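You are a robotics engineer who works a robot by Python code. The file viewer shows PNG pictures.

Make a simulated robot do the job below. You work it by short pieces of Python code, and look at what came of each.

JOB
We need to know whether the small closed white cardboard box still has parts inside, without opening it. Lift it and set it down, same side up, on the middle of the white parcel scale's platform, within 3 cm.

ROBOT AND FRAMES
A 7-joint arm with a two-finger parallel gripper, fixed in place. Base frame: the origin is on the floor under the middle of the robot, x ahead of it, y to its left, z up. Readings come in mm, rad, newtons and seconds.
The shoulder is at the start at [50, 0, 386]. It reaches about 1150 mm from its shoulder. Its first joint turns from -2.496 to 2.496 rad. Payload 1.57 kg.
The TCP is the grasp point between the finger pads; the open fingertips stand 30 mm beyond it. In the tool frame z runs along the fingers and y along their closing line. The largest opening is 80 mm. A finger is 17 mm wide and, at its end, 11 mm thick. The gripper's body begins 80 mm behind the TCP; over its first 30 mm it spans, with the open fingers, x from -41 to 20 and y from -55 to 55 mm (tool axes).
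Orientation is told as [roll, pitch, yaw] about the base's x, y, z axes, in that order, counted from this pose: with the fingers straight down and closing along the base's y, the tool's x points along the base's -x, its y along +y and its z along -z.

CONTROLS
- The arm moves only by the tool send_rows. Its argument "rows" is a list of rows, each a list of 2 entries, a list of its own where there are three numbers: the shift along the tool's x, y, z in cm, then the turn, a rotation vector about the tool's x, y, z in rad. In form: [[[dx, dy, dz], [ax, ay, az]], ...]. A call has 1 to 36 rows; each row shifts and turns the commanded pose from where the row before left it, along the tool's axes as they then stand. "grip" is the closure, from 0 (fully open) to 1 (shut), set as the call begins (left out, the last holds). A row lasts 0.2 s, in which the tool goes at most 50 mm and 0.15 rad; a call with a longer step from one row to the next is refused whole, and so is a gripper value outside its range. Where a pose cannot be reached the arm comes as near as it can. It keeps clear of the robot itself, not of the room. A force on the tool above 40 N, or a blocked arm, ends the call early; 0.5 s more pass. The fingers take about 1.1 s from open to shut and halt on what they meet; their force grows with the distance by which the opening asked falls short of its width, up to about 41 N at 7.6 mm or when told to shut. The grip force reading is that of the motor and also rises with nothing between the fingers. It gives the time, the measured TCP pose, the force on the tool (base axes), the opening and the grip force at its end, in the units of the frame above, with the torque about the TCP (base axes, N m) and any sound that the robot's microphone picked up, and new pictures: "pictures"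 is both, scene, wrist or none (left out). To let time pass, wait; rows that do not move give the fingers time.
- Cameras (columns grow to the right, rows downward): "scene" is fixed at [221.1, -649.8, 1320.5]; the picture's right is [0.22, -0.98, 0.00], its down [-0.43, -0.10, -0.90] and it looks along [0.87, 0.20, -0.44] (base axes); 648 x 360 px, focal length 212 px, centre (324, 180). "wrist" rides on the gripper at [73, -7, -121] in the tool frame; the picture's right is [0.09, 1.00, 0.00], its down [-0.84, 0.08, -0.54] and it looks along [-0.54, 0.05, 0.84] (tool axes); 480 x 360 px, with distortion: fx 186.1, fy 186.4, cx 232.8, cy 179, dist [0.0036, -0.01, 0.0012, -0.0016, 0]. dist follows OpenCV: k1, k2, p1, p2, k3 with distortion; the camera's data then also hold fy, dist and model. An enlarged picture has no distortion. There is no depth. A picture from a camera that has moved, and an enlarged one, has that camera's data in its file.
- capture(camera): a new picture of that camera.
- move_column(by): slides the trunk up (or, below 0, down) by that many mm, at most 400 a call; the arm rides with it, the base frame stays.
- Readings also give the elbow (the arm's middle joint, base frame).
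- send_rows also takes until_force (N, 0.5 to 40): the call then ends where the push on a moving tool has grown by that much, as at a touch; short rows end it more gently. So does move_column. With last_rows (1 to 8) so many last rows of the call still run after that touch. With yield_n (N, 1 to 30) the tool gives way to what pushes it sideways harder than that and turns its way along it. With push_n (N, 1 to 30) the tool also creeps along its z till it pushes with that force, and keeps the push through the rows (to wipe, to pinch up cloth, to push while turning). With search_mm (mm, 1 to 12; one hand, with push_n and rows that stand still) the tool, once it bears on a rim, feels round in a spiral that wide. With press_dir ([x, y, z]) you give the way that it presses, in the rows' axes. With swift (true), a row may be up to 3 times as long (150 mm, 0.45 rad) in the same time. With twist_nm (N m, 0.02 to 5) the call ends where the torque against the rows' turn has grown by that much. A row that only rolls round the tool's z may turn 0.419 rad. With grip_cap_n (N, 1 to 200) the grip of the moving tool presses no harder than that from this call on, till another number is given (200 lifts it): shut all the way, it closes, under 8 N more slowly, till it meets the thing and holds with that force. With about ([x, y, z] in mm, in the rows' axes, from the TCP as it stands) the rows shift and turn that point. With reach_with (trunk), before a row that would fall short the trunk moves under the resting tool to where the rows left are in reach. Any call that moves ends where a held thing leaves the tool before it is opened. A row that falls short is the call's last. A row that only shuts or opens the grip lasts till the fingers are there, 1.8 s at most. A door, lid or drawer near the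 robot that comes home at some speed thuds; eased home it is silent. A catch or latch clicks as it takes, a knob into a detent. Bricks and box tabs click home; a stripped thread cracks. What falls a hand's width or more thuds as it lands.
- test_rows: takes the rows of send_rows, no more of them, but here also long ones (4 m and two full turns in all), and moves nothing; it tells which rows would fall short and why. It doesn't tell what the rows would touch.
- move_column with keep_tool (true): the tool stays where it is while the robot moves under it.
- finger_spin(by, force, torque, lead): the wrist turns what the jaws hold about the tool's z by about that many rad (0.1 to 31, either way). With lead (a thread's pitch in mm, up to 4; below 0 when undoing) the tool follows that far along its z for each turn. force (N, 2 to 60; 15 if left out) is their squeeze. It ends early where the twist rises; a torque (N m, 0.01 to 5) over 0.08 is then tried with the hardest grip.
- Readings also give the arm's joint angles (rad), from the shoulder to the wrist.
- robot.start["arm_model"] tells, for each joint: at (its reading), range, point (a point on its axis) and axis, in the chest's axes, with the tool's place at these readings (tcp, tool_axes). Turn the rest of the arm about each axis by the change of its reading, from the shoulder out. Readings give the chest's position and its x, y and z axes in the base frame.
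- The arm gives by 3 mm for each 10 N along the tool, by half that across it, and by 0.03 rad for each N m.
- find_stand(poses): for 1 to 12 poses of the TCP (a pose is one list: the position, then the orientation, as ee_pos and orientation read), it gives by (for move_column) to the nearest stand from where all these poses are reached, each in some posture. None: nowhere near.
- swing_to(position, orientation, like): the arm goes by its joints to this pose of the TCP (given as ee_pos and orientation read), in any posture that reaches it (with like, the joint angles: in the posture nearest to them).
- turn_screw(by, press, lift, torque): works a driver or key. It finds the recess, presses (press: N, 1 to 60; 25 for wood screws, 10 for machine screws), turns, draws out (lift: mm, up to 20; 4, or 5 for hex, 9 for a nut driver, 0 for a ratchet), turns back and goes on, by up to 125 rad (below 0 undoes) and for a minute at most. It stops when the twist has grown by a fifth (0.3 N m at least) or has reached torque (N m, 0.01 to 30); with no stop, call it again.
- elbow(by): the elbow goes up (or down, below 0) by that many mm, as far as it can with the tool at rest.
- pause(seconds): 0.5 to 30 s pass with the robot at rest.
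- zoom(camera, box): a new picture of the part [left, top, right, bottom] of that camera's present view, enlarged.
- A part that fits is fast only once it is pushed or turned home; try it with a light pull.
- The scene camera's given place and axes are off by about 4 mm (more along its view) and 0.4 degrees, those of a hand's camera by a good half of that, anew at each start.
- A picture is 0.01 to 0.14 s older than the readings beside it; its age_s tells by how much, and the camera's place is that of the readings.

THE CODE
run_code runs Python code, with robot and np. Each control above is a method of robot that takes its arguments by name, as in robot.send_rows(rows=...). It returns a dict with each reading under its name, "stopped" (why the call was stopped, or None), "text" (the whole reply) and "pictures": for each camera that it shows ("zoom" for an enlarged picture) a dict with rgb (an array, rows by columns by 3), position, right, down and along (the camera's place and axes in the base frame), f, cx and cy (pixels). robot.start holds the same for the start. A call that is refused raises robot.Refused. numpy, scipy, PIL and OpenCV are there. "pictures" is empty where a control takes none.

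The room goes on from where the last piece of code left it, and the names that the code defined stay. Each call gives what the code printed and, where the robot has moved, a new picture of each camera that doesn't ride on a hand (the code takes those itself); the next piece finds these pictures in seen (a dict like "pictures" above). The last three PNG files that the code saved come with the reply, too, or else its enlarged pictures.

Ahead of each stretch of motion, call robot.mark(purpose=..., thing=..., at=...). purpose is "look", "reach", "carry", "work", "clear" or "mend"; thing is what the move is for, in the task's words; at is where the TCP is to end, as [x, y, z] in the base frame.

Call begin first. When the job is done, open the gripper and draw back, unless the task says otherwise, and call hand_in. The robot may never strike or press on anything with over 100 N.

Request:
begin()

```text
The code runs in /workdir/runs/start0.
clock: 0.0
ee_pos: [394.9, 34.7, 737.2]
orientation: [0.0, 0.001, 0.001]
wrist_force: [-0.7, -0.5, -0.2]
ft_torque: [0.0, 0.03, 0.0]
opening: 79.9
grip_force: 0.1
joint angles: [-0.333, -0.023, 0.124, 0.333, -0.258, 0.623, 0.274]
elbow: [163.9, -32.8, 993.8]
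trunk travel left (down, up): [-106.0, 104.0]
chest position: [0.1, 1.0, 470.5]
chest axes: [[1.0, 0.0, -0.0005], [0.0, 1.0, -0.0009], [0.0005, 0.0009, 1.0]]
at 0 s; pictures: scene
```

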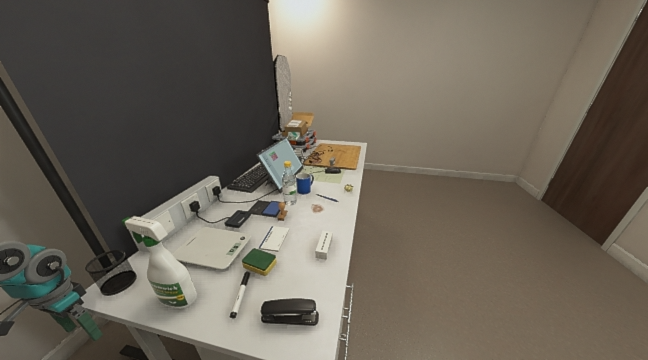

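```python
from PIL import Image
print({k:v for k,v in robot.start.items() if k not in('pictures',)})
p=robot.start['pictures']['scene']
print({k:v for k,v in p.items() if k!='rgb'})
z=robot.zoom(camera='scene',box=[160,190,360,340])
Image.fromarray(z['pictures']['zoom']['rgb']).save('z1.png')
print({k:v for k,v in z['pictures']['zoom'].items() if k!='rgb'}, z['pictures']['zoom']['rgb'].shape)
w=robot.capture(camera='wrist')
Image.fromarray(w['pictures']['wrist']['rgb']).resize((960,720)).save('w.png')
print({k:v for k,v in w['pictures']['wrist'].items() if k!='rgb'})
Image.fromarray(p['rgb']).resize((1296,720),Image.LANCZOS).save('s.png')
```

```text
{'stopped': None, 'text': 'clock: 0.0\nee_pos: [394.9, 34.7, 737.2]\norientation: [0.0, 0.001, 0.001]\nwrist_force: [-0.7, -0.5, -0.2]\nft_torque: [0.0, 0.03, 0.0]\nopening: 79.9\ngrip_force: 0.1\njoint angles: [-0.333, -0.023, 0.124, 0.333, -0.258, 0.623, 0.274]\nelbow: [163.9, -32.8, 993.8]\ntrunk travel left (down, up): [-106.0, 104.0]\nchest position: [0.1, 1.0, 470.5]\nchest axes: [[1.0, 0.0, -0.0005], [0.0, 1.0, -0.0009], [0.0005, 0.0009, 1.0]]', 'clock': 0.0, 'ee_pos': [394.9, 34.7, 737.2], 'orientation': [0.0, 0.001, 0.001], 'wrist_force': [-0.7, -0.5, -0.2], 'ft_torque': [0.0, 0.03, 0.0], 'opening': 79.9, 'grip_force': 0.1, 'joint angles': [-0.333, -0.023, 0.124, 0.333, -0.258, 0.623, 0.274], 'elbow': [163.9, -32.8, 993.8], 'trunk travel left (down, up)': [-106.0, 104.0], 'chest position': [0.1, 1.0, 470.5], 'chest axes': [[1.0, 0.0, -0.0005], [0.0, 1.0, -0.0009], [0.0005, 0.0009, 1.0]], 'arm_model': {'at': [-0.33388, -0.02304, 0.12357, 0.33388, -0.25779, 0.62238, 0.27384], 'range': [[-2.46091, 2.46091], [-0.41888, 0.64577], [-0.62832, 0.62832], [-0.29671, 0.64577], [-2.86234, 2.86234], [-0.68068, 0.68068], [-3.00197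, 3.00197]], 'point': [[49.8, -0.4, -84.7], [45.0, -2.2, 144.1], [38.5, -13.9, 287.2], [163.8, -31.5, 523.7], [230.0, -12.9, 544.7], [394.2, 33.4, 481.8], [394.3, 33.4, 421.8]], 'axis': [[0.0005, 0.0009, -1.0], [-0.9832, 2.8343, 0.0021], [1.885, 0.6538, 0.1394], [-1.3353, 3.6414, 0.9784], [0.9204, 0.2588, 0.293], [-0.8129, 2.8878, 0.0027], [0.0007, 0.0011, -1.0]], 'slides': [False, False, False, False, False, False, False], 'tcp': [394.4, 33.6, 266.8], 'tool_axes': [[-1.0, -0.0006, -0.0007], [-0.0006, 1.0, 0.0011], [0.0007, 0.0011, -1.0]]}}
{'position': array([ 221.1, -649.8, 1320.5]), 'right': array([ 0.2219, -0.9751,  0.    ]), 'down': array([-0.4337, -0.0987, -0.8956]), 'along': array([ 0.8733,  0.1987, -0.4448]), 'f': 211.9, 'cx': 324.0, 'cy': 180.0, 'age_s': 0.125}
{'position': array([ 221.1, -649.8, 1320.5]), 'right': array([ 0.2219, -0.9751,  0.    ]), 'down': array([-0.4337, -0.0987, -0.8956]), 'along': array([ 0.8733,  0.1987, -0.4448]), 'f': 508.6, 'cx': 477.6, 'cy': -24.0, 'age_s': 0.125} (360, 648, 3)
{'position': array([321.9,  28.8, 858.1]), 'right': array([-9.180e-02,  9.958e-01,  2.000e-04]), 'down': array([0.8369, 0.0769, 0.5418]), 'along': array([ 0.5395,  0.05  , -0.8405]), 'f': 186.1, 'cx': 232.8, 'cy': 179.0, 'fy': 186.4, 'dist': array([ 0.0036, -0.01  ,  0.0012, -0.0016,  0.    ]), 'model': 'radial', 'age_s': 0.135}
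at 0 s; pictures: z1.png, w.png, s.png
```

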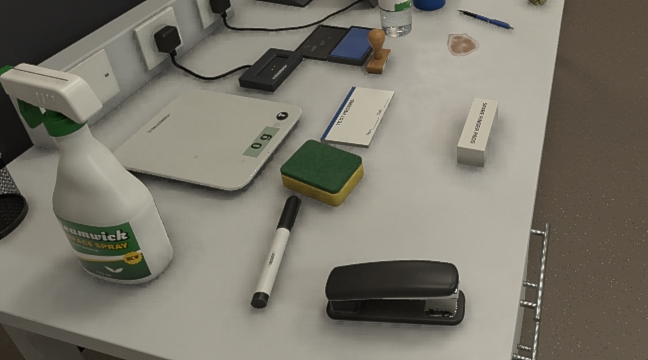

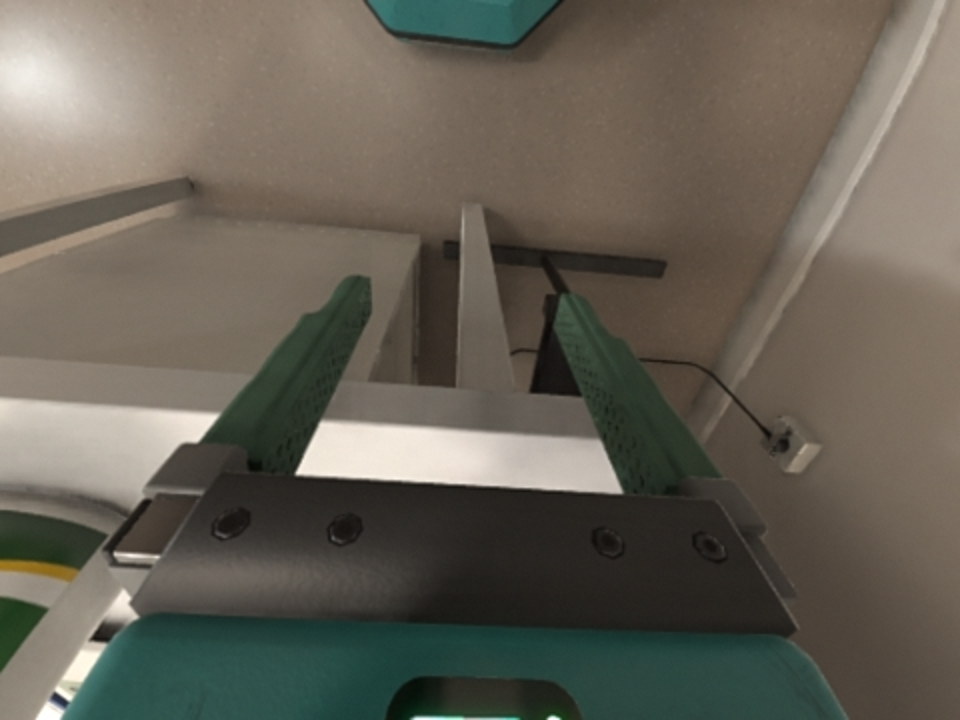

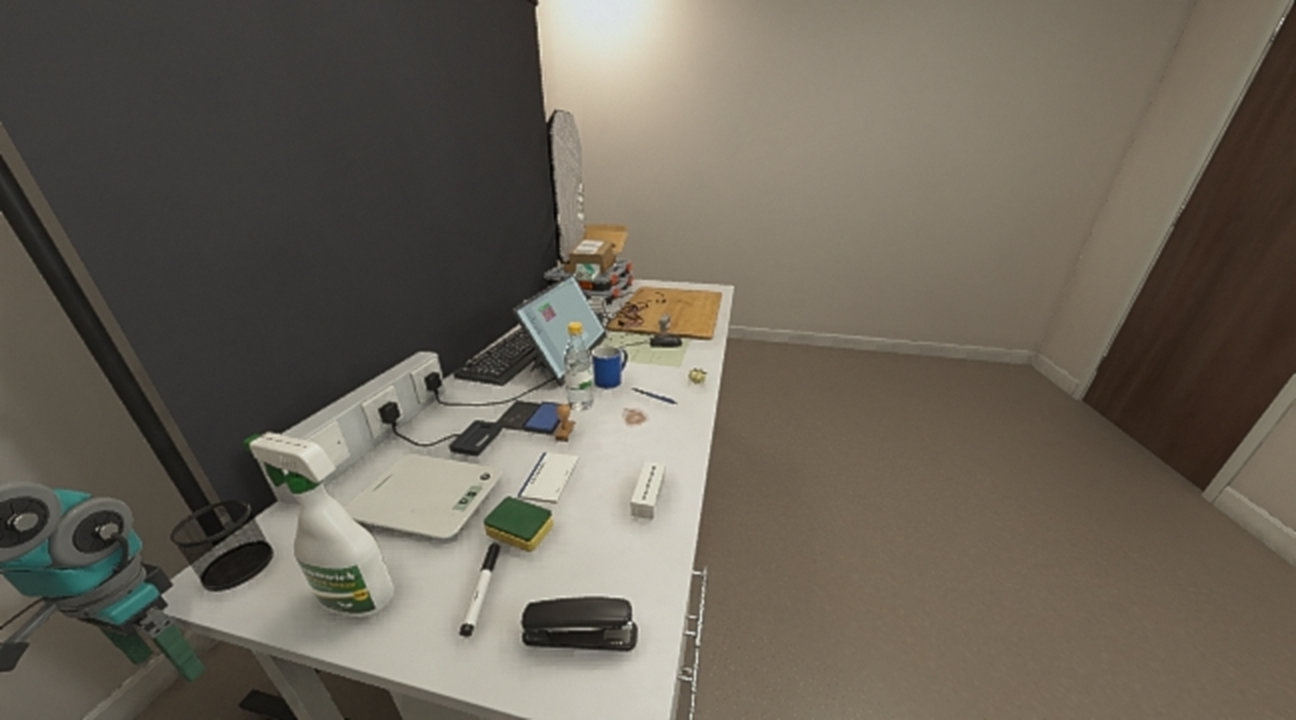

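```python
def zoom(cam,box,name,scale=2):
    z=robot.zoom(camera=cam,box=box)['pictures']['zoom']
    im=Image.fromarray(z['rgb']); im=im.resize((im.width*scale,im.height*scale),Image.BICUBIC); im.save(name)
    print(name,{k:v for k,v in z.items() if k!='rgb'},z['rgb'].shape)
    return z
zb=zoom('scene',[270,215,378,275],'zb.png')
zs=zoom('scene',[160,215,268,275],'zs.png')
zc=zoom('scene',[40,210,256,350],'zc.png')
```

```text
zb.png {'position': array([ 221.1, -649.8, 1320.5]), 'right': array([ 0.2219, -0.9751,  0.    ]), 'down': array([-0.4337, -0.0987, -0.8956]), 'along': array([ 0.8733,  0.1987, -0.4448]), 'f': 1271.6, 'cx': 324.0, 'cy': -210.0, 'age_s': 0.125} (360, 648, 3)
zs.png {'position': array([ 221.1, -649.8, 1320.5]), 'right': array([ 0.2219, -0.9751,  0.    ]), 'down': array([-0.4337, -0.0987, -0.8956]), 'along': array([ 0.8733,  0.1987, -0.4448]), 'f': 1271.6, 'cx': 984.0, 'cy': -210.0, 'age_s': 0.125} (360, 648, 3)
zc.png {'position': array([ 221.1, -649.8, 1320.5]), 'right': array([ 0.2219, -0.9751,  0.    ]), 'down': array([-0.4337, -0.0987, -0.8956]), 'along': array([ 0.8733,  0.1987, -0.4448]), 'f': 545.0, 'cx': 776.6, 'cy': -77.1, 'age_s': 0.125} (360, 648, 3)
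at 0 s; pictures: zb.png, zs.png, zc.png
```

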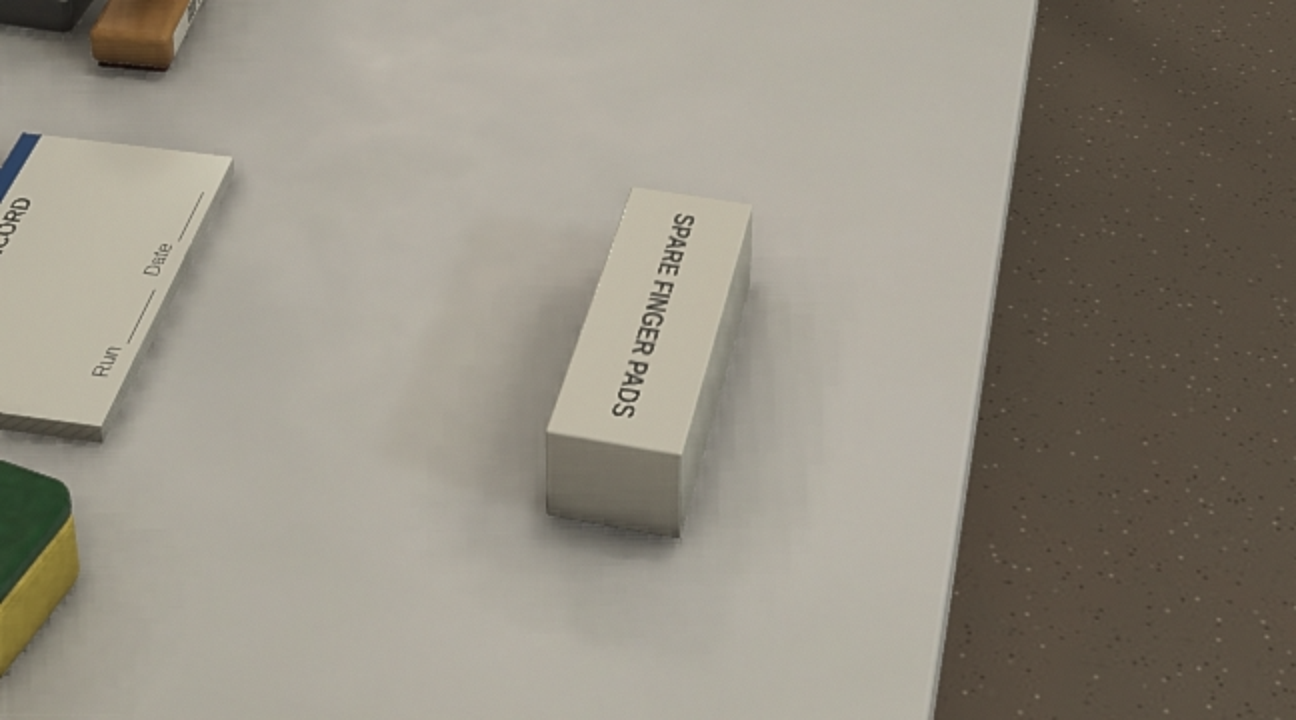

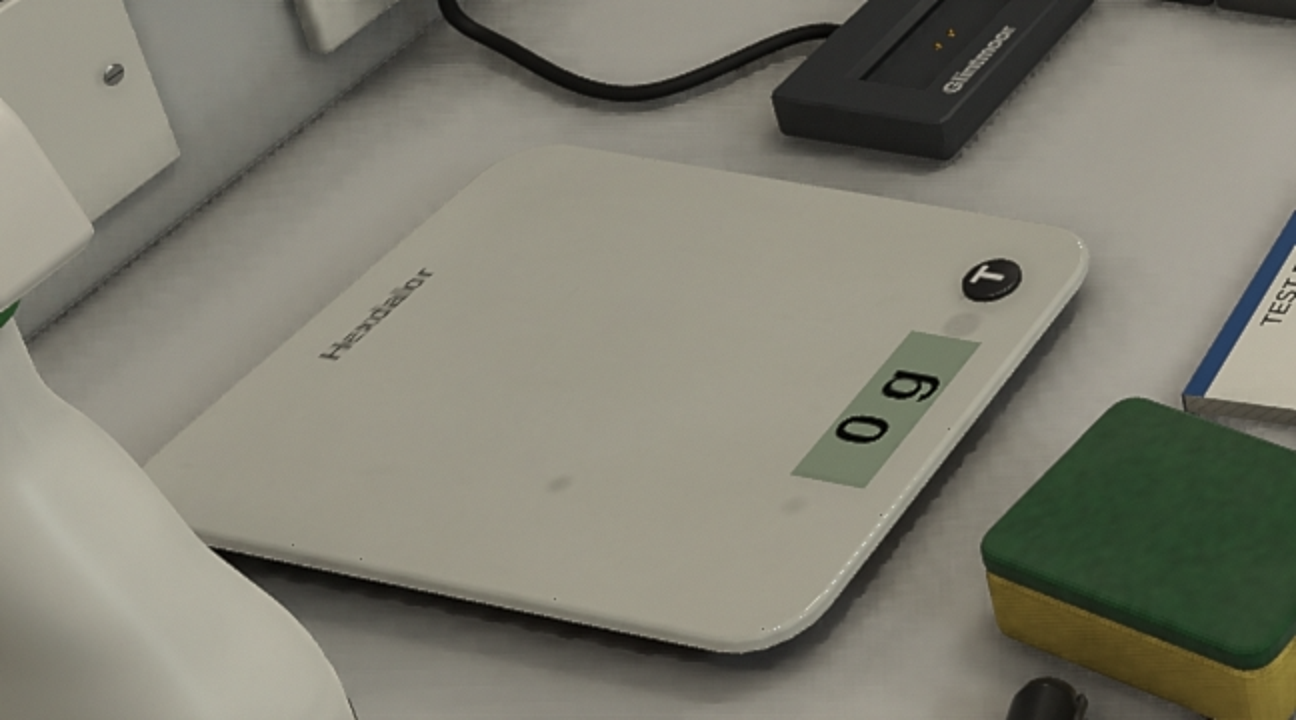

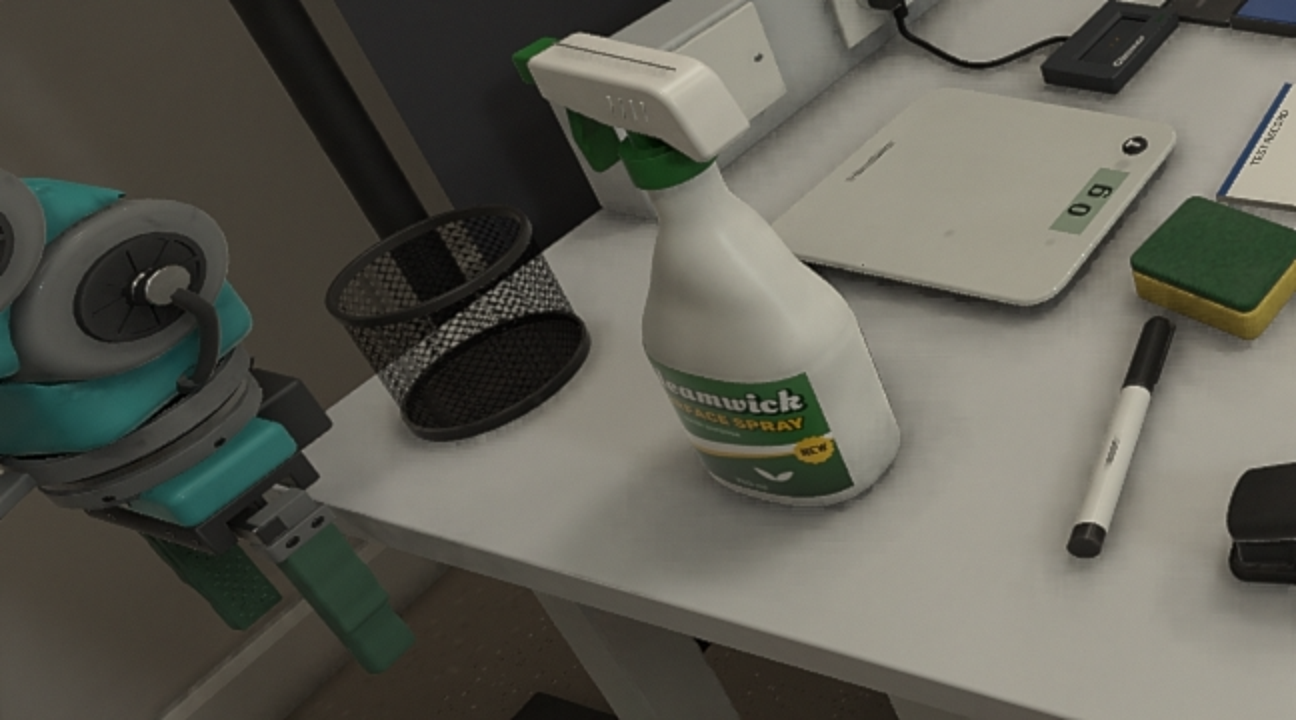

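```python
import cv2
def ray(c,u,v):
    if 'dist' in c and c.get('dist') is not None:
        K=np.array([[c['f'],0,c['cx']],[0,c.get('fy',c['f']),c['cy']],[0,0,1]])
        x,y=cv2.undistortPoints(np.array([[[u,v]]],float),K,np.array(c['dist'],float))[0,0]
    else:
        x=(u-c['cx'])/c['f']; y=(v-c['cy'])/c['f']
    d=np.array(c['right'])*x+np.array(c['down'])*y+np.array(c['along'])
    return np.array(c['position'],float),d/np.linalg.norm(d)
def onz(c,u,v,z):
    o,d=ray(c,u,v); return o+d*(z-o[2])/d[2]
def proj(c,P):
    q=np.array(P,float)-c['position']; x,y,zz=q@c['right'],q@c['down'],q@c['along']
    if 'dist' in c and c.get('dist') is not None:
        K=np.array([[c['f'],0,c['cx']],[0,c.get('fy',c['f']),c['cy']],[0,0,1]])
        return cv2.projectPoints(np.array([[x,y,zz]]),np.zeros(3),np.zeros(3),K,np.array(c['dist'],float))[0][0,0]
    return np.array([c['cx']+c['f']*x/zz,c['cy']+c['f']*y/zz])
w0=w['pictures']['wrist']
zw=zoom('wrist',[0,130,320,310],'zw.png')
o1,a=ray(w0,0,397/2);_,b=ray(w0,595/2,437/2); n1=np.cross(a,b)
o2,a2=ray(zc,330/2,503/2);_,b2=ray(zc,1160/2,715/2)
for d in (a2,b2):
    t=(o1-o2)@n1/(d@n1); print(o2+t*d)
print(proj(zc,[394.9,34.7-45,707.2])*2,proj(zc,[394.9,34.7+45,707.2])*2)
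```

```text
zw.png {'position': array([321.9,  28.8, 858.1]), 'right': array([-9.180e-02,  9.958e-01,  2.000e-04]), 'down': array([0.8369, 0.0769, 0.5418]), 'along': array([ 0.5395,  0.05  , -0.8405]), 'f': 272.3, 'cx': 351.7, 'cy': 117.2, 'age_s': 0.135} (358, 480, 3)
[435.962347    80.70988072 737.2588946 ]
[ 452.68924788 -405.61279997  720.58309116]
[397.27132857 657.45672961] [265.60797702 614.97002394]
at 0 s; pictures: zw.png
```

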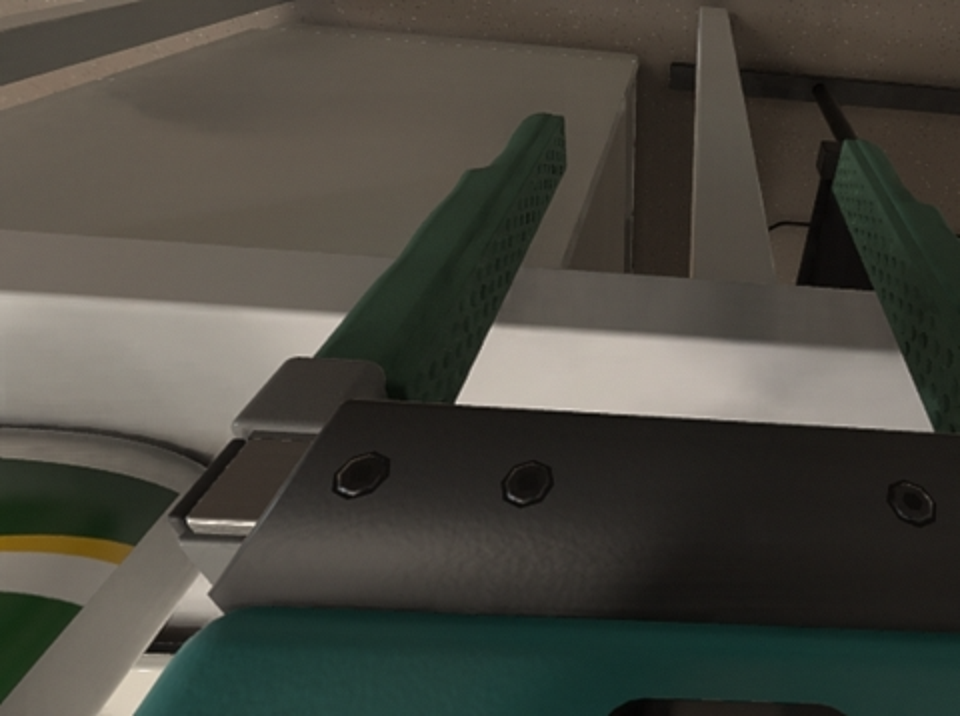

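```python
for Z in (710,720,730,740,750):
    print(Z,'wrist',[onz(zw,u/2,v/2,Z)[:2].round(1) for u,v in((0,291),(345,312),(500,323),(895,349))])
    print('   scene',[onz(zc,u/2,v/2,Z)[:2].round(1) for u,v in((330,503),(700,598),(1160,715))], 'right edge',[onz(zb,u/2,v/2,Z)[:2].round(1) for u,v in((1037,0),(935,718))])
ze=zoom('scene',[70,285,205,360],'ze.png')
zf=zoom('scene',[200,260,380,360],'zf.png')
zg=zoom('scene',[200,100,380,230],'zg.png')
```

```text
710 wrist [array([ 462.6, -203.1]), array([461.4, -86.5]), array([461.6, -32.1]), array([461.2, 113.7])]
   scene [array([446. , 114.9]), array([ 451. , -136.4]), array([ 456.8, -401.3])] right edge [array([1081.8, -615.5]), array([ 729.6, -617.7])]
720 wrist [array([ 453.1, -187.4]), array([452. , -78.7]), array([452.2, -28. ]), array([451.8, 108. ])]
   scene [array([442.3, 102.3]), array([ 447.3, -144.8]), array([ 452.9, -405.4])] right edge [array([1067.7, -616.1]), array([ 721.3, -618.2])]
730 wrist [array([ 443.6, -171.8]), array([442.6, -70.9]), array([442.8, -23.9]), array([442.4, 102.3])]
   scene [array([438.6,  89.8]), array([ 443.5, -153.2]), array([ 449.1, -409.4])] right edge [array([1053.6, -616.7]), array([ 712.9, -618.7])]
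740 wrist [array([ 434.1, -156.1]), array([433.2, -63.1]), array([433.3, -19.8]), array([433. ,  96.5])]
   scene [array([435. ,  77.3]), array([ 439.7, -161.6]), array([ 445.2, -413.5])] right edge [array([1039.5, -617.2]), array([ 704.6, -619.3])]
750 wrist [array([ 424.6, -140.4]), array([423.7, -55.4]), array([423.9, -15.7]), array([423.6,  90.8])]
   scene [array([431.3,  64.8]), array([ 436., -170.]), array([ 441.3, -417.6])] right edge [array([1025.4, -617.8]), array([ 696.3, -619.8])]
ze.png {'position': array([ 221.1, -649.8, 1320.5]), 'right': array([ 0.2219, -0.9751,  0.    ]), 'down': array([-0.4337, -0.0987, -0.8956]), 'along': array([ 0.8733,  0.1987, -0.4448]), 'f': 1017.3, 'cx': 1219.2, 'cy': -504.0, 'age_s': 0.125} (360, 648, 3)
zf.png {'position': array([ 221.1, -649.8, 1320.5]), 'right': array([ 0.2219, -0.9751,  0.    ]), 'down': array([-0.4337, -0.0987, -0.8956]), 'along': array([ 0.8733,  0.1987, -0.4448]), 'f': 763.0, 'cx': 446.4, 'cy': -288.0, 'age_s': 0.125} (360, 648, 3)
zg.png {'position': array([ 221.1, -649.8, 1320.5]), 'right': array([ 0.2219, -0.9751,  0.    ]), 'down': array([-0.4337, -0.0987, -0.8956]), 'along': array([ 0.8733,  0.1987, -0.4448]), 'f': 586.9, 'cx': 418.2, 'cy': 221.5, 'age_s': 0.125} (360, 648, 3)
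at 0 s; pictures: ze.png, zf.png, zg.png
```

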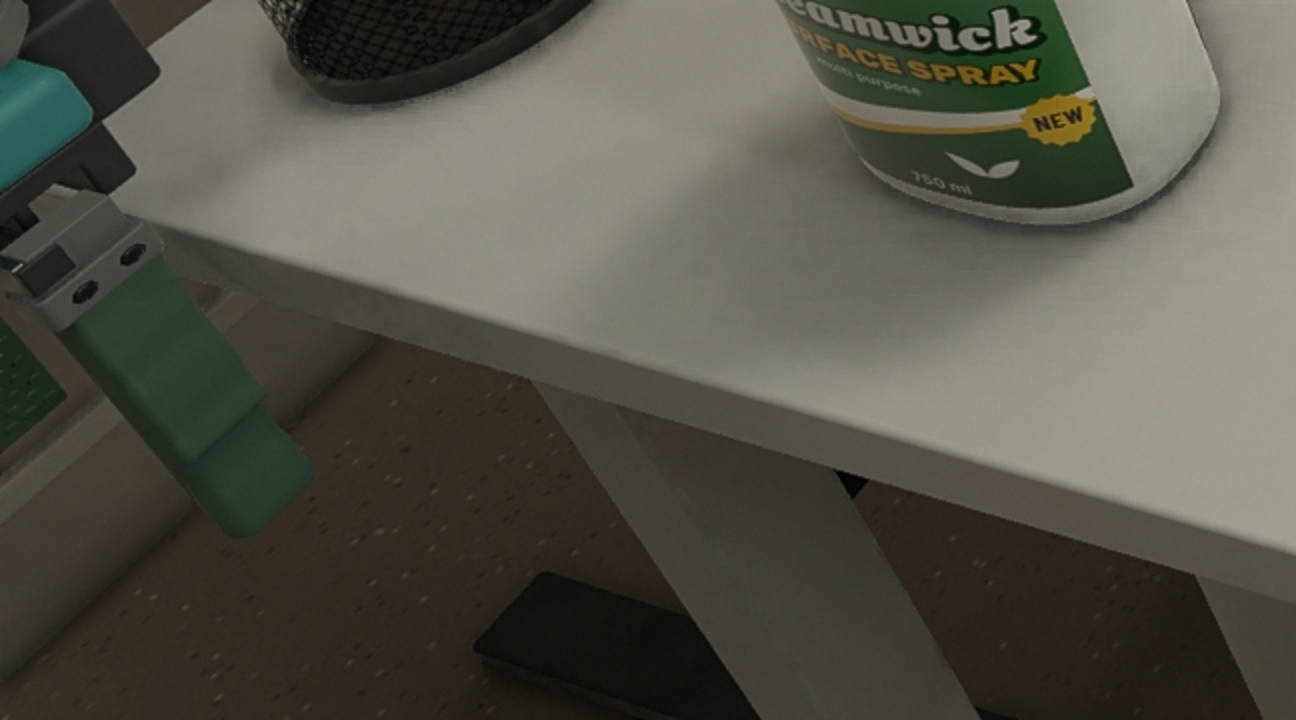

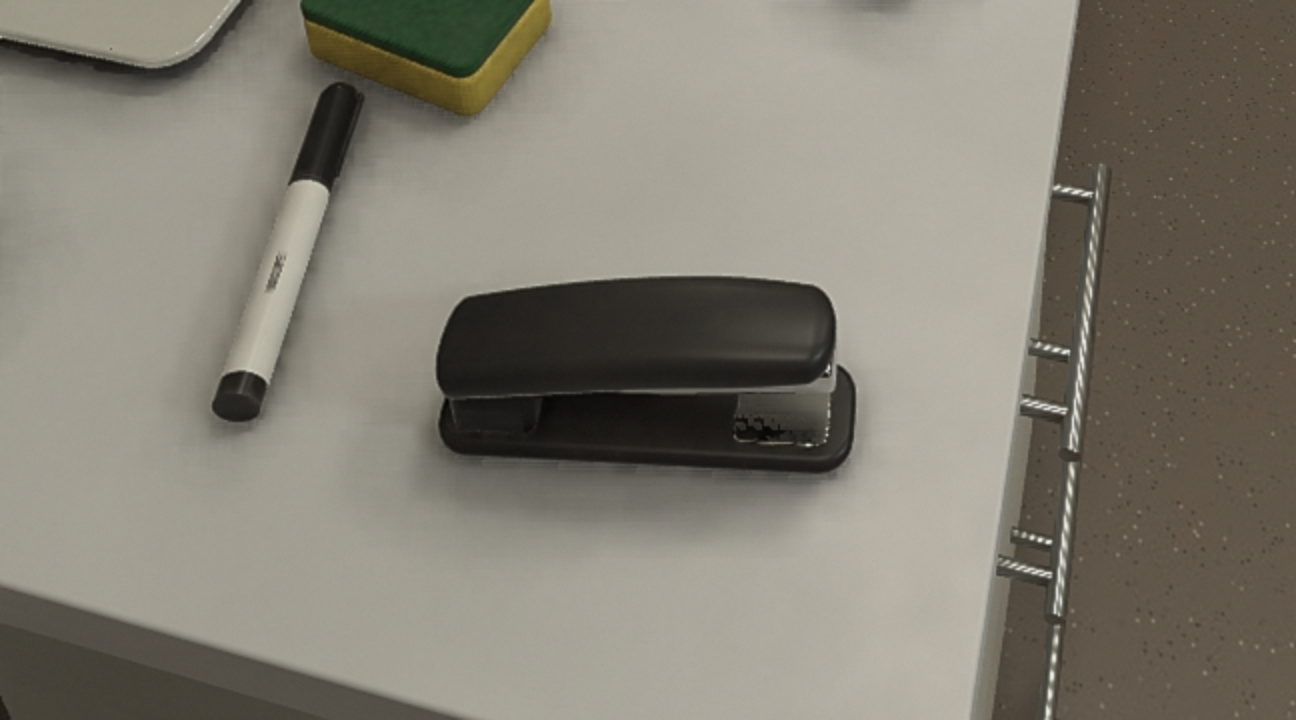

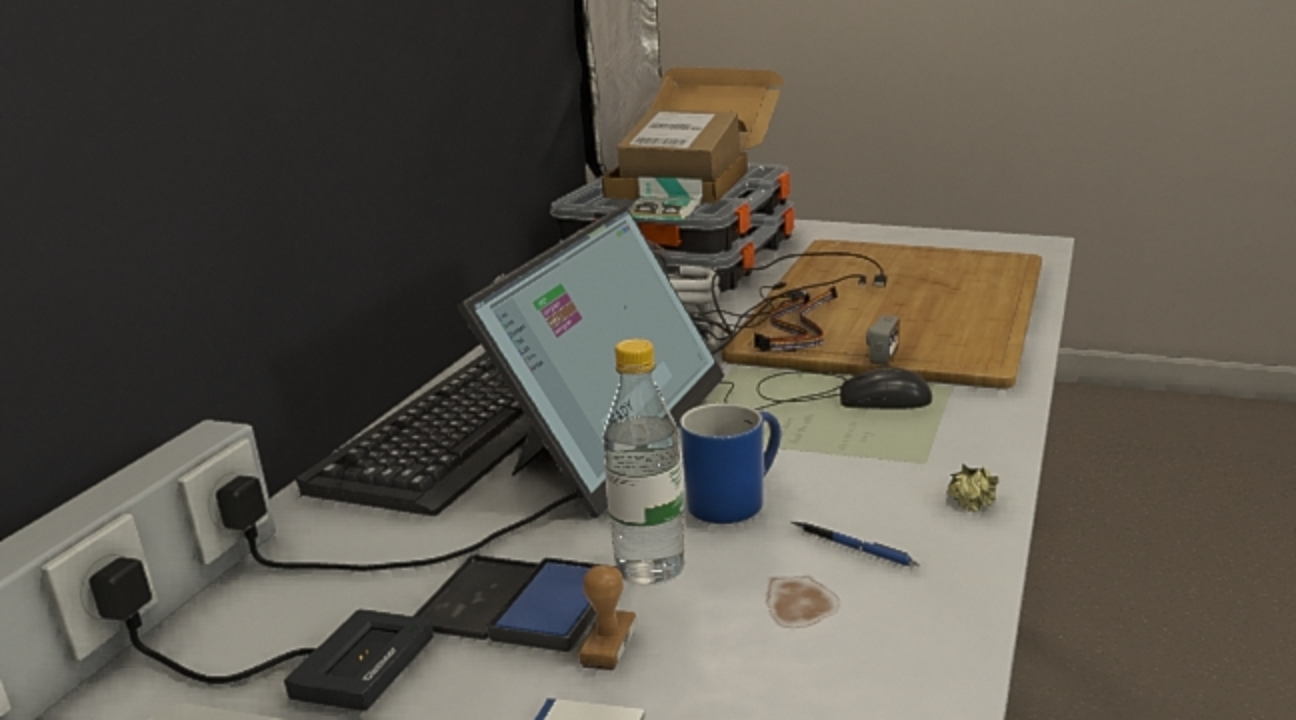

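```python
Z=730
print('edge',[onz(ze,u/2,v/2,Z)[:2].round(1) for u,v in((170,228),(700,380),(1290,552))],[onz(zf,u/2,v/2,Z)[:2].round(1) for u,v in((0,585),(470,718))])
# box
bb=[onz(zb,u/2,v/2,Z) for u,v in((547,513),(679,537))]
print('bottom',bb)
for h in (30,35,40,45):
    T=[onz(zb,u/2,v/2,Z+h) for u,v in((547,431),(681,455),(752,205),(632,187))]
    print(h,[t[:2].round(1) for t in T],np.mean(T,0).round(1))
# scale
for h in (10,15,20,25):
    print(h,[onz(zs,u/2,v/2,Z+h)[:2].round(1) for u,v in((145,465),(505,160),(580,146),(1060,225),(1080,275),(810,610),(700,640),(210,533))])
print('T',onz(zs,991/2,278/2,Z+18),'disp',[onz(zs,u/2,v/2,Z+18)[:2].round(1) for u,v in((790,474),(865,488),(982,343),(912,331))])
# spray
print('spray base',[onz(zc,u/2,v/2,Z)[:2].round(1) for u,v in((712,478),(800,505),(870,485),(900,440))])
for h in (200,220,240,260,280):
    print(h,[onz(zc,u/2,v/2,Z+h)[:2].round(1) for u,v in((520,50),(560,45),(675,68),(700,70))])
print('cup',[onz(zc,u/2,v/2,Z)[:2].round(1) for u,v in((405,420),(590,340),(450,440),(540,310))])
for h in (80,100,120): print(h,[onz(zc,u/2,v/2,Z+h)[:2].round(1) for u,v in((328,300),(530,220))])
print('trunking',[onz(zc,u/2,v/2,Z)[:2].round(1) for u,v in((605,208),(650,218),(780,130),(940,0))])
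```

```text
edge [array([437.5,  82.2]), array([ 438. , -110.3]), array([ 438. , -298.4])] [array([ 437.9, -285.9]), array([ 438.8, -460.9])]
bottom [array([ 759.69355276, -496.16155656,  730.        ]), array([ 759.47883502, -536.75206205,  730.        ])]
30 [array([ 762.7, -495.9]), array([ 762.3, -536.6]), array([ 875.1, -536.4]), array([ 875.1, -495.5])] [ 818.8 -516.1  760. ]
35 [array([ 757.9, -497.3]), array([ 757.4, -537.6]), array([ 869.2, -537.4]), array([ 869.2, -496.9])] [ 813.4 -517.3  765. ]
40 [array([ 753. , -498.7]), array([ 752.6, -538.6]), array([ 863.4, -538.4]), array([ 863.4, -498.3])] [ 808.1 -518.5  770. ]
45 [array([ 748.2, -500. ]), array([ 747.8, -539.6]), array([ 857.6, -539.4]), array([ 857.6, -499.6])] [ 802.8 -519.7  775. ]
10 [array([653.4,  12.7]), array([799.5,   9.5]), array([812. , -10.9]), array([ 812.1, -199. ]), array([ 791.3, -218.6]), array([ 650. , -216.5]), array([ 634., -193.]), array([635.7, -28.1])]
15 [array([649.7,   7. ]), array([794.6,   3.8]), array([806.9, -16.4]), array([ 807. , -202.9]), array([ 786.4, -222.3]), array([ 646.3, -220.3]), array([ 630.5, -197. ]), array([632.1, -33.5])]
20 [array([645.9,   1.3]), array([789.6,  -1.9]), array([801.8, -21.9]), array([ 801.9, -206.8]), array([ 781.5, -226. ]), array([ 642.6, -224. ]), array([ 626.9, -200.9]), array([628.6, -38.8])]
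25 [array([642.2,  -4.4]), array([784.6,  -7.6]), array([796.7, -27.4]), array([ 796.8, -210.6]), array([ 776.6, -229.7]), array([ 638.9, -227.7]), array([ 623.3, -204.8]), array([625. , -44.2])]
T [ 775.70913216 -197.00279273  748.        ] disp [array([ 686.9, -185.8]), array([ 687. , -210.7]), array([ 748.4, -210.8]), array([ 748.3, -186.1])]
spray base [array([ 497. , -102.3]), array([ 495.1, -163.2]), array([ 513.2, -192. ]), array([ 540. , -188.3])]
200 [array([591.9,  54.3]), array([600.9,  36.4]), array([598.4, -49.6]), array([600. , -65.2])]
220 [array([572.9,  18.2]), array([581.5,   1.2]), array([579. , -80.4]), array([580.6, -95.1])]
240 [array([553.9, -17.8]), array([562. , -33.9]), array([ 559.7, -111.1]), array([ 561.2, -125.1])]
260 [array([534.9, -53.9]), array([542.6, -69.1]), array([ 540.4, -141.9]), array([ 541.8, -155. ])]
280 [array([516., -90.]), array([ 523.1, -104.2]), array([ 521.1, -172.6]), array([ 522.4, -185. ])]
cup [array([485.9, 106.4]), array([554.6,  55. ]), array([482. ,  66.5]), array([565.8, 110. ])]
80 [array([497.7, 132.6]), array([571.3,  83.2])]
100 [array([486.8, 101.9]), array([557.6,  54.5])]
120 [array([476. ,  71.3]), array([543.9,  25.8])]
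trunking [array([647.6, 156.8]), array([647. , 115.6]), array([745.9, 102.9]), array([931.1, 107.9])]
at 0 s; pictures: none, as the robot has not moved
```

```python
from scipy.spatial.transform import Rotation as Rot
R0=np.diag([-1.,1,-1])
def Rof(o): return Rot.from_euler('xyz',o).as_matrix()@R0
def oof(R): return Rot.from_matrix(R@R0.T).as_euler('xyz')
for name,P in (('box',[808,-518,768]),('scale',[707,-115,790])):
  for yaw in (0,-0.3,-0.6):
    for pitch in (0,-0.3,-0.6,-0.9,-1.2):
        try:
            r=robot.find_stand(poses=[P+[0,pitch,yaw]])
            print(name,yaw,pitch,r['text'])
        except robot.Refused as e: print('ref',e)
```

```text
box 0 0 by: None
box 0 -0.3 by: None
box 0 -0.6 by: None
box 0 -0.9 by: None
box 0 -1.2 by: 100.0
box -0.3 0 by: None
box -0.3 -0.3 by: None
box -0.3 -0.6 by: None
box -0.3 -0.9 by: None
box -0.3 -1.2 by: 100.0
box -0.6 0 by: None
box -0.6 -0.3 by: None
box -0.6 -0.6 by: None
box -0.6 -0.9 by: None
box -0.6 -1.2 by: 100.0
scale 0 0 by: None
scale 0 -0.3 by: 100.0
scale 0 -0.6 by: 100.0
scale 0 -0.9 by: 0.0
scale 0 -1.2 by: 0.0
scale -0.3 0 by: None
scale -0.3 -0.3 by: 100.0
scale -0.3 -0.6 by: 100.0
scale -0.3 -0.9 by: 0.0
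scale -0.3 -1.2 by: 0.0
scale -0.6 0 by: None
scale -0.6 -0.3 by: 100.0
scale -0.6 -0.6 by: 100.0
scale -0.6 -0.9 by: 0.0
scale -0.6 -1.2 by: 0.0
at 0 s; pictures: scene
```

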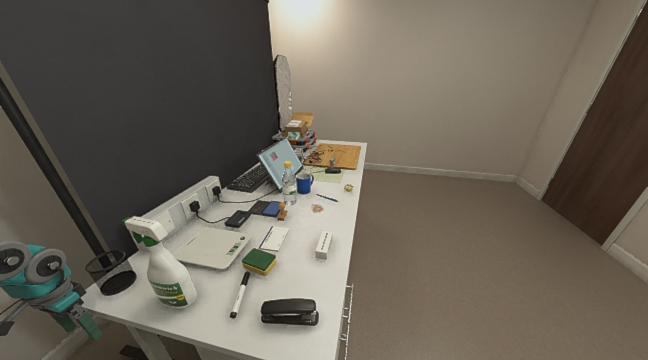

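```python
am=robot.start['arm_model']
q0=np.array(am['at']); rng=np.array(am['range']); pts=np.array(am['point']); axs=np.array(am['axis'])
tcp0=np.array(am['tcp']); Rt0=np.array(am['tool_axes']).T
print(np.linalg.norm(axs,axis=1))
chest0=np.array(robot.start['chest position'])
def fk(q,col=0):
    R=np.eye(3); t=np.zeros(3); P=[];Rs=[]
    for i in range(7):
        P.append(R@pts[i]+t)
        Ri=Rot.from_rotvec(axs[i]*(q[i]-q0[i])).as_matrix()
        t=t+R@(pts[i]-Ri@pts[i]); R=R@Ri; Rs.append(R)
    off=chest0+[0,0,col]
    return R@tcp0+t+off,R@Rt0,np.array(P)+off,Rs
print(fk(q0)[:3])
print(fk(np.zeros(7))[:3])
for x in (770,785,800,810):
    for pitch in (-0.8,-0.9,-0.95,-1.0,-1.05,-1.1,-1.15,-1.2):
        r=robot.find_stand(poses=[[x,-518,762,0,pitch,0]])
        Rf=Rof([0,pitch,0])@Rot.from_rotvec([0,0,np.pi]).as_matrix()
        r2=robot.find_stand(poses=[[x,-518,762]+list(oof(Rf))])
        print(x,pitch,r['text'],'| flipped',r2['text'])
```

```text
[1.00000053 2.99999052 2.00002795 4.00001083 0.9999813  3.00003376
 1.00000085]
(array([394.5,  34.6, 737.3]), array([[-1.0e+00, -6.0e-04,  7.0e-04],
       [-6.0e-04,  1.0e+00,  1.1e-03],
       [-7.0e-04,  1.1e-03, -1.0e+00]]), array([[ 4.9900e+01,  6.0000e-01,  3.8580e+02],
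       [ 4.5100e+01, -1.2000e+00,  6.1460e+02],
       [ 3.8600e+01, -1.2900e+01,  7.5770e+02],
       [ 1.6390e+02, -3.0500e+01,  9.9420e+02],
       [ 2.3010e+02, -1.1900e+01,  1.0152e+03],
       [ 3.9430e+02,  3.4400e+01,  9.5230e+02],
       [ 3.9440e+02,  3.4400e+01,  8.9230e+02]]))
(array([ 283.65469892,   -9.11007758, 1424.95074302]), array([[ 1.00000042e+00, -1.86793627e-06, -1.01735194e-04],
       [ 1.01780983e-06,  1.00000047e+00, -7.93157878e-04],
       [ 1.01075991e-04,  7.92737641e-04,  1.00000053e+00]]), array([[ 4.99000000e+01,  6.00000000e-01,  3.85800000e+02],
       [ 4.48363508e+01,  4.23551971e-01,  6.14601329e+02],
       [ 4.48068357e+01, -8.53086022e+00,  7.58046677e+02],
       [ 1.73544201e+02, -8.71697787e+00,  9.93352342e+02],
       [ 1.73598445e+02, -8.80383357e+00,  1.06525081e+03],
       [ 2.83706033e+02, -8.88980515e+00,  1.20995068e+03],
       [ 2.83661986e+02, -9.01664317e+00,  1.26995061e+03]]))
770 -0.8 by: None | flipped by: None
770 -0.9 by: None | flipped by: None
770 -0.95 by: None | flipped by: None
770 -1.0 by: None | flipped by: None
770 -1.05 by: 100.0 | flipped by: 100.0
770 -1.1 by: 100.0 | flipped by: 100.0
770 -1.15 by: 100.0 | flipped by: 100.0
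770 -1.2 by: 100.0 | flipped by: 100.0
785 -0.8 by: None | flipped by: None
785 -0.9 by: None | flipped by: None
785 -0.95 by: None | flipped by: None
785 -1.0 by: None | flipped by: None
785 -1.05 by: None | flipped by: None
785 -1.1 by: 100.0 | flipped by: 100.0
785 -1.15 by: 100.0 | flipped by: 100.0
785 -1.2 by: 100.0 | flipped by: 100.0
800 -0.8 by: None | flipped by: None
800 -0.9 by: None | flipped by: None
800 -0.95 by: None | flipped by: None
800 -1.0 by: None | flipped by: None
800 -1.05 by: None | flipped by: None
800 -1.1 by: None | flipped by: None
800 -1.15 by: 100.0 | flipped by: 100.0
800 -1.2 by: 100.0 | flipped by: 100.0
810 -0.8 by: None | flipped by: None
810 -0.9 by: None | flipped by: None
810 -0.95 by: None | flipped by: None
810 -1.0 by: None | flipped by: None
810 -1.05 by: None | flipped by: None
810 -1.1 by: None | flipped by: None
810 -1.15 by: None | flipped by: None
810 -1.2 by: 100.0 | flipped by: 100.0
at 0 s; pictures: scene
```

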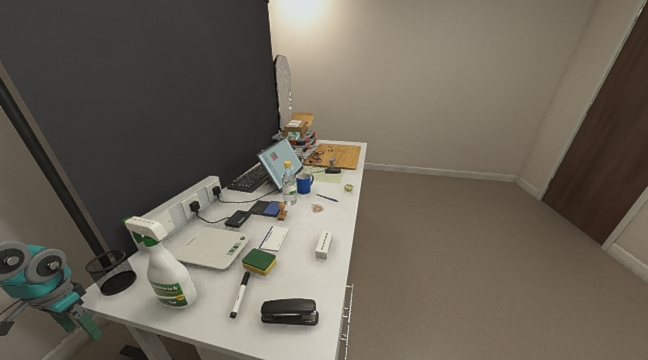

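```python
zh=zoom('scene',[0,230,180,350],'zh.png')
im=cv2.imread('zh.png')
for P in list(fk(q0)[2][5:])+[fk(q0)[0],w0['position']]:
    u,v=proj(zh,P)*2; cv2.circle(im,(int(u),int(v)),4,(0,0,255),-1)
for zz,rr in ((80,55),(120,55),(155,55),(215,55)):
    c=[proj(zh,[394.9+rr*np.cos(a),34.7+rr*np.sin(a),737.2+zz])*2 for a in np.linspace(0,2*np.pi,60)]
    cv2.polylines(im,[np.array(c).astype(np.int32)],True,(0,255,255),1)
cv2.imwrite('zh2.png',im)
```

```text
zh.png {'position': array([ 221.1, -649.8, 1320.5]), 'right': array([ 0.2219, -0.9751,  0.    ]), 'down': array([-0.4337, -0.0987, -0.8956]), 'along': array([ 0.8733,  0.1987, -0.4448]), 'f': 635.8, 'cx': 972.0, 'cy': -150.0, 'age_s': 0.125} (360, 648, 3)
at 0 s; pictures: zh.png, zh2.png
```

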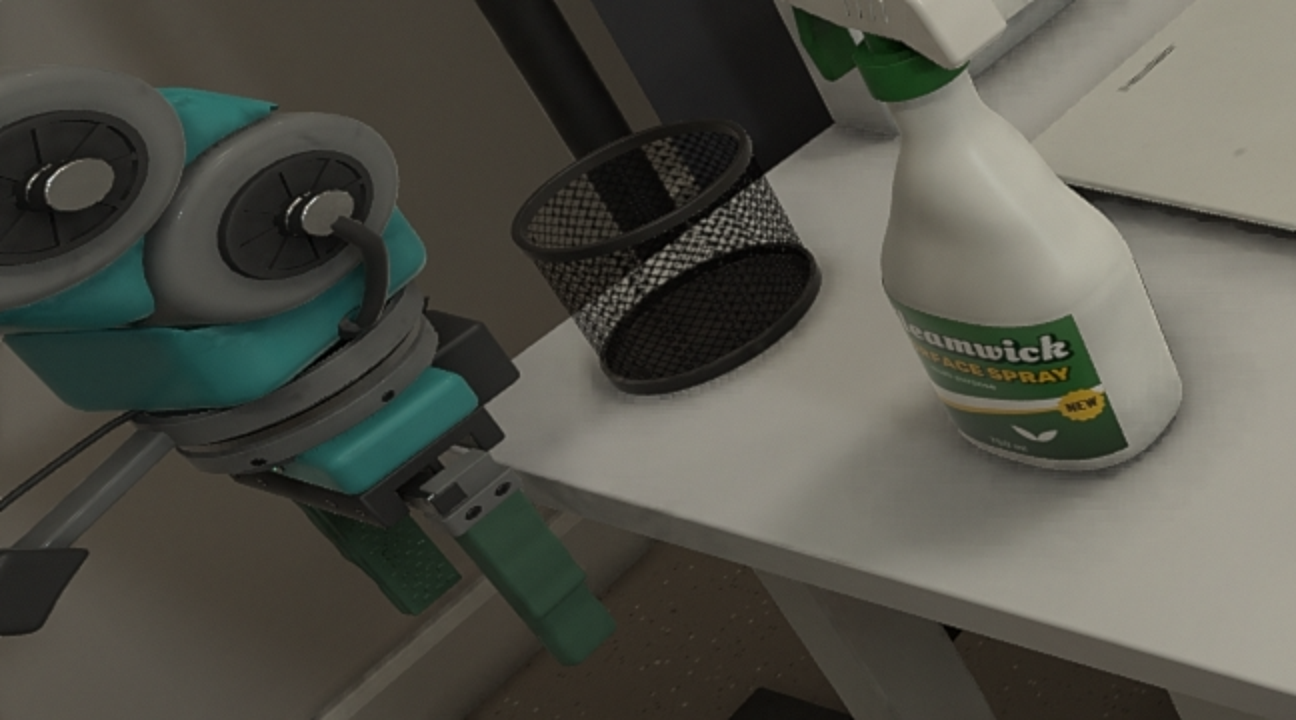

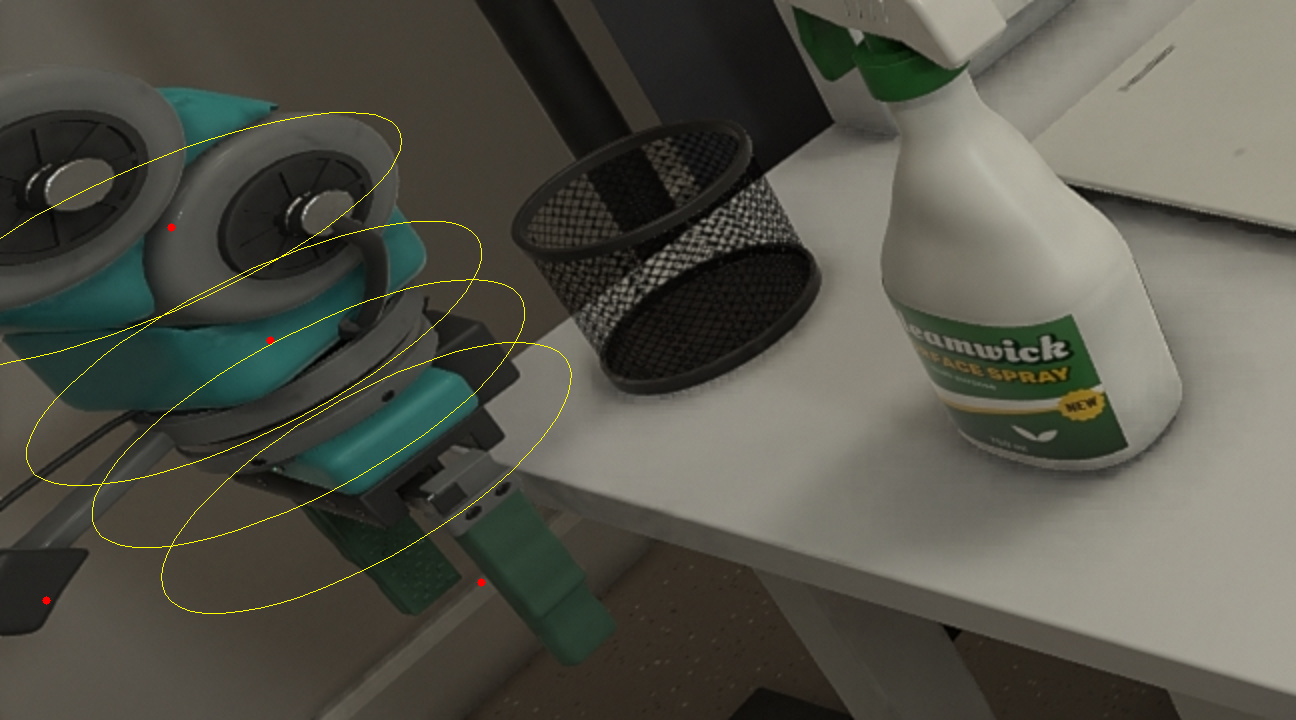

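```python
def rx(a): c,s=np.cos(a),np.sin(a); return np.array([[1,0,0],[0,c,-s],[0,s,c]])
def ry(a): c,s=np.cos(a),np.sin(a); return np.array([[c,0,s],[0,1,0],[-s,0,c]])
def rz(a): c,s=np.cos(a),np.sin(a); return np.array([[c,-s,0],[s,c,0],[0,0,1]])
D=71.9
chain=[(0,lambda a:rz(-a),85.0)]+[(1,ry,D)]*3+[(2,rx,D)]*2+[(3,ry,D)]*4+[(4,rz,63.2)]+[(5,ry,D),(5,ry,D),(5,ry,60)]+[(6,rz,155)]
def fk(q,col=0):
    p=np.array([49.9,0.6,385.8+col]); R=np.eye(3); P=[];Rs=[]
    for j,f,L in chain:
        P.append(p); R=R@f(q[j]); Rs.append(R); p=p+R[:,2]*L
    return p,R,np.array(P),Rs
p,R,P,_=fk(q0); print(p,R.round(3)); print((P-chest0).round(1))
def rows_between(p0,Ra,p1,Rb):
    return [list(map(float,Ra.T@(np.array(p1)-np.array(p0))/10)),list(map(float,Rot.from_matrix(Ra.T@Rb).as_rotvec()))]
ps=np.array(robot.start['ee_pos']); Rs0=Rof(robot.start['orientation'])
r=robot.test_rows(rows=[rows_between(ps,Rs0,[380,-200,850],Rs0)])
print(r)
r=robot.test_rows(rows=[rows_between(ps,Rs0,[770,-518,765],Rof([0,-1.05,0]))])
print(r)
```

```text
[394.42916275  34.8511623  736.81086168] [[-1.    -0.     0.001]
 [-0.     1.     0.   ]
 [-0.001  0.    -1.   ]]
[[ 4.980e+01 -4.000e-01 -8.470e+01]
 [ 4.980e+01 -4.000e-01  3.000e-01]
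 [ 4.820e+01 -9.000e-01  7.220e+01]
 [ 4.510e+01 -2.000e+00  1.440e+02]
 [ 4.040e+01 -3.700e+00  2.157e+02]
 [ 3.870e+01 -1.360e+01  2.869e+02]
 [ 3.990e+01 -3.180e+01  3.565e+02]
 [ 6.320e+01 -4.130e+01  4.238e+02]
 [ 1.062e+02 -4.110e+01  4.815e+02]
 [ 1.639e+02 -3.110e+01  5.231e+02]
 [ 2.301e+02 -1.240e+01  5.442e+02]
 [ 2.882e+02  3.900e+00  5.627e+02]
 [ 3.538e+02  2.240e+01  5.397e+02]
 [ 3.942e+02  3.380e+01  4.813e+02]
 [ 3.942e+02  3.380e+01  4.213e+02]]
{'stopped': None, 'text': 'would fall short: row 1 (row 1: joint 6 at its end (1 is at the shoulder); short by 137.0 mm and 0.0 rad; the last pose is in reach with the trunk moved by 100.0 mm; with reach_with the robot looks for a place from which the rows are in reach)', 'would fall short': 'row 1 (row 1: joint 6 at its end (1 is at the shoulder); short by 137.0 mm and 0.0 rad; the last pose is in reach with the trunk moved by 100.0 mm; with reach_with the robot looks for a place from which the rows are in reach)', 'pictures': {}}
{'stopped': None, 'text': "would fall short: row 1 (row 1: the arm can't take that pose from this posture; short by 66.0 mm and 0.105 rad; the last pose is in reach with the trunk moved by 100.0 mm; with reach_with the robot looks for a place from which the rows are in reach)", 'would fall short': "row 1 (row 1: the arm can't take that pose from this posture; short by 66.0 mm and 0.105 rad; the last pose is in reach with the trunk moved by 100.0 mm; with reach_with the robot looks for a place from which the rows are in reach)", 'pictures': {}}
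at 0 s; pictures: scene
```

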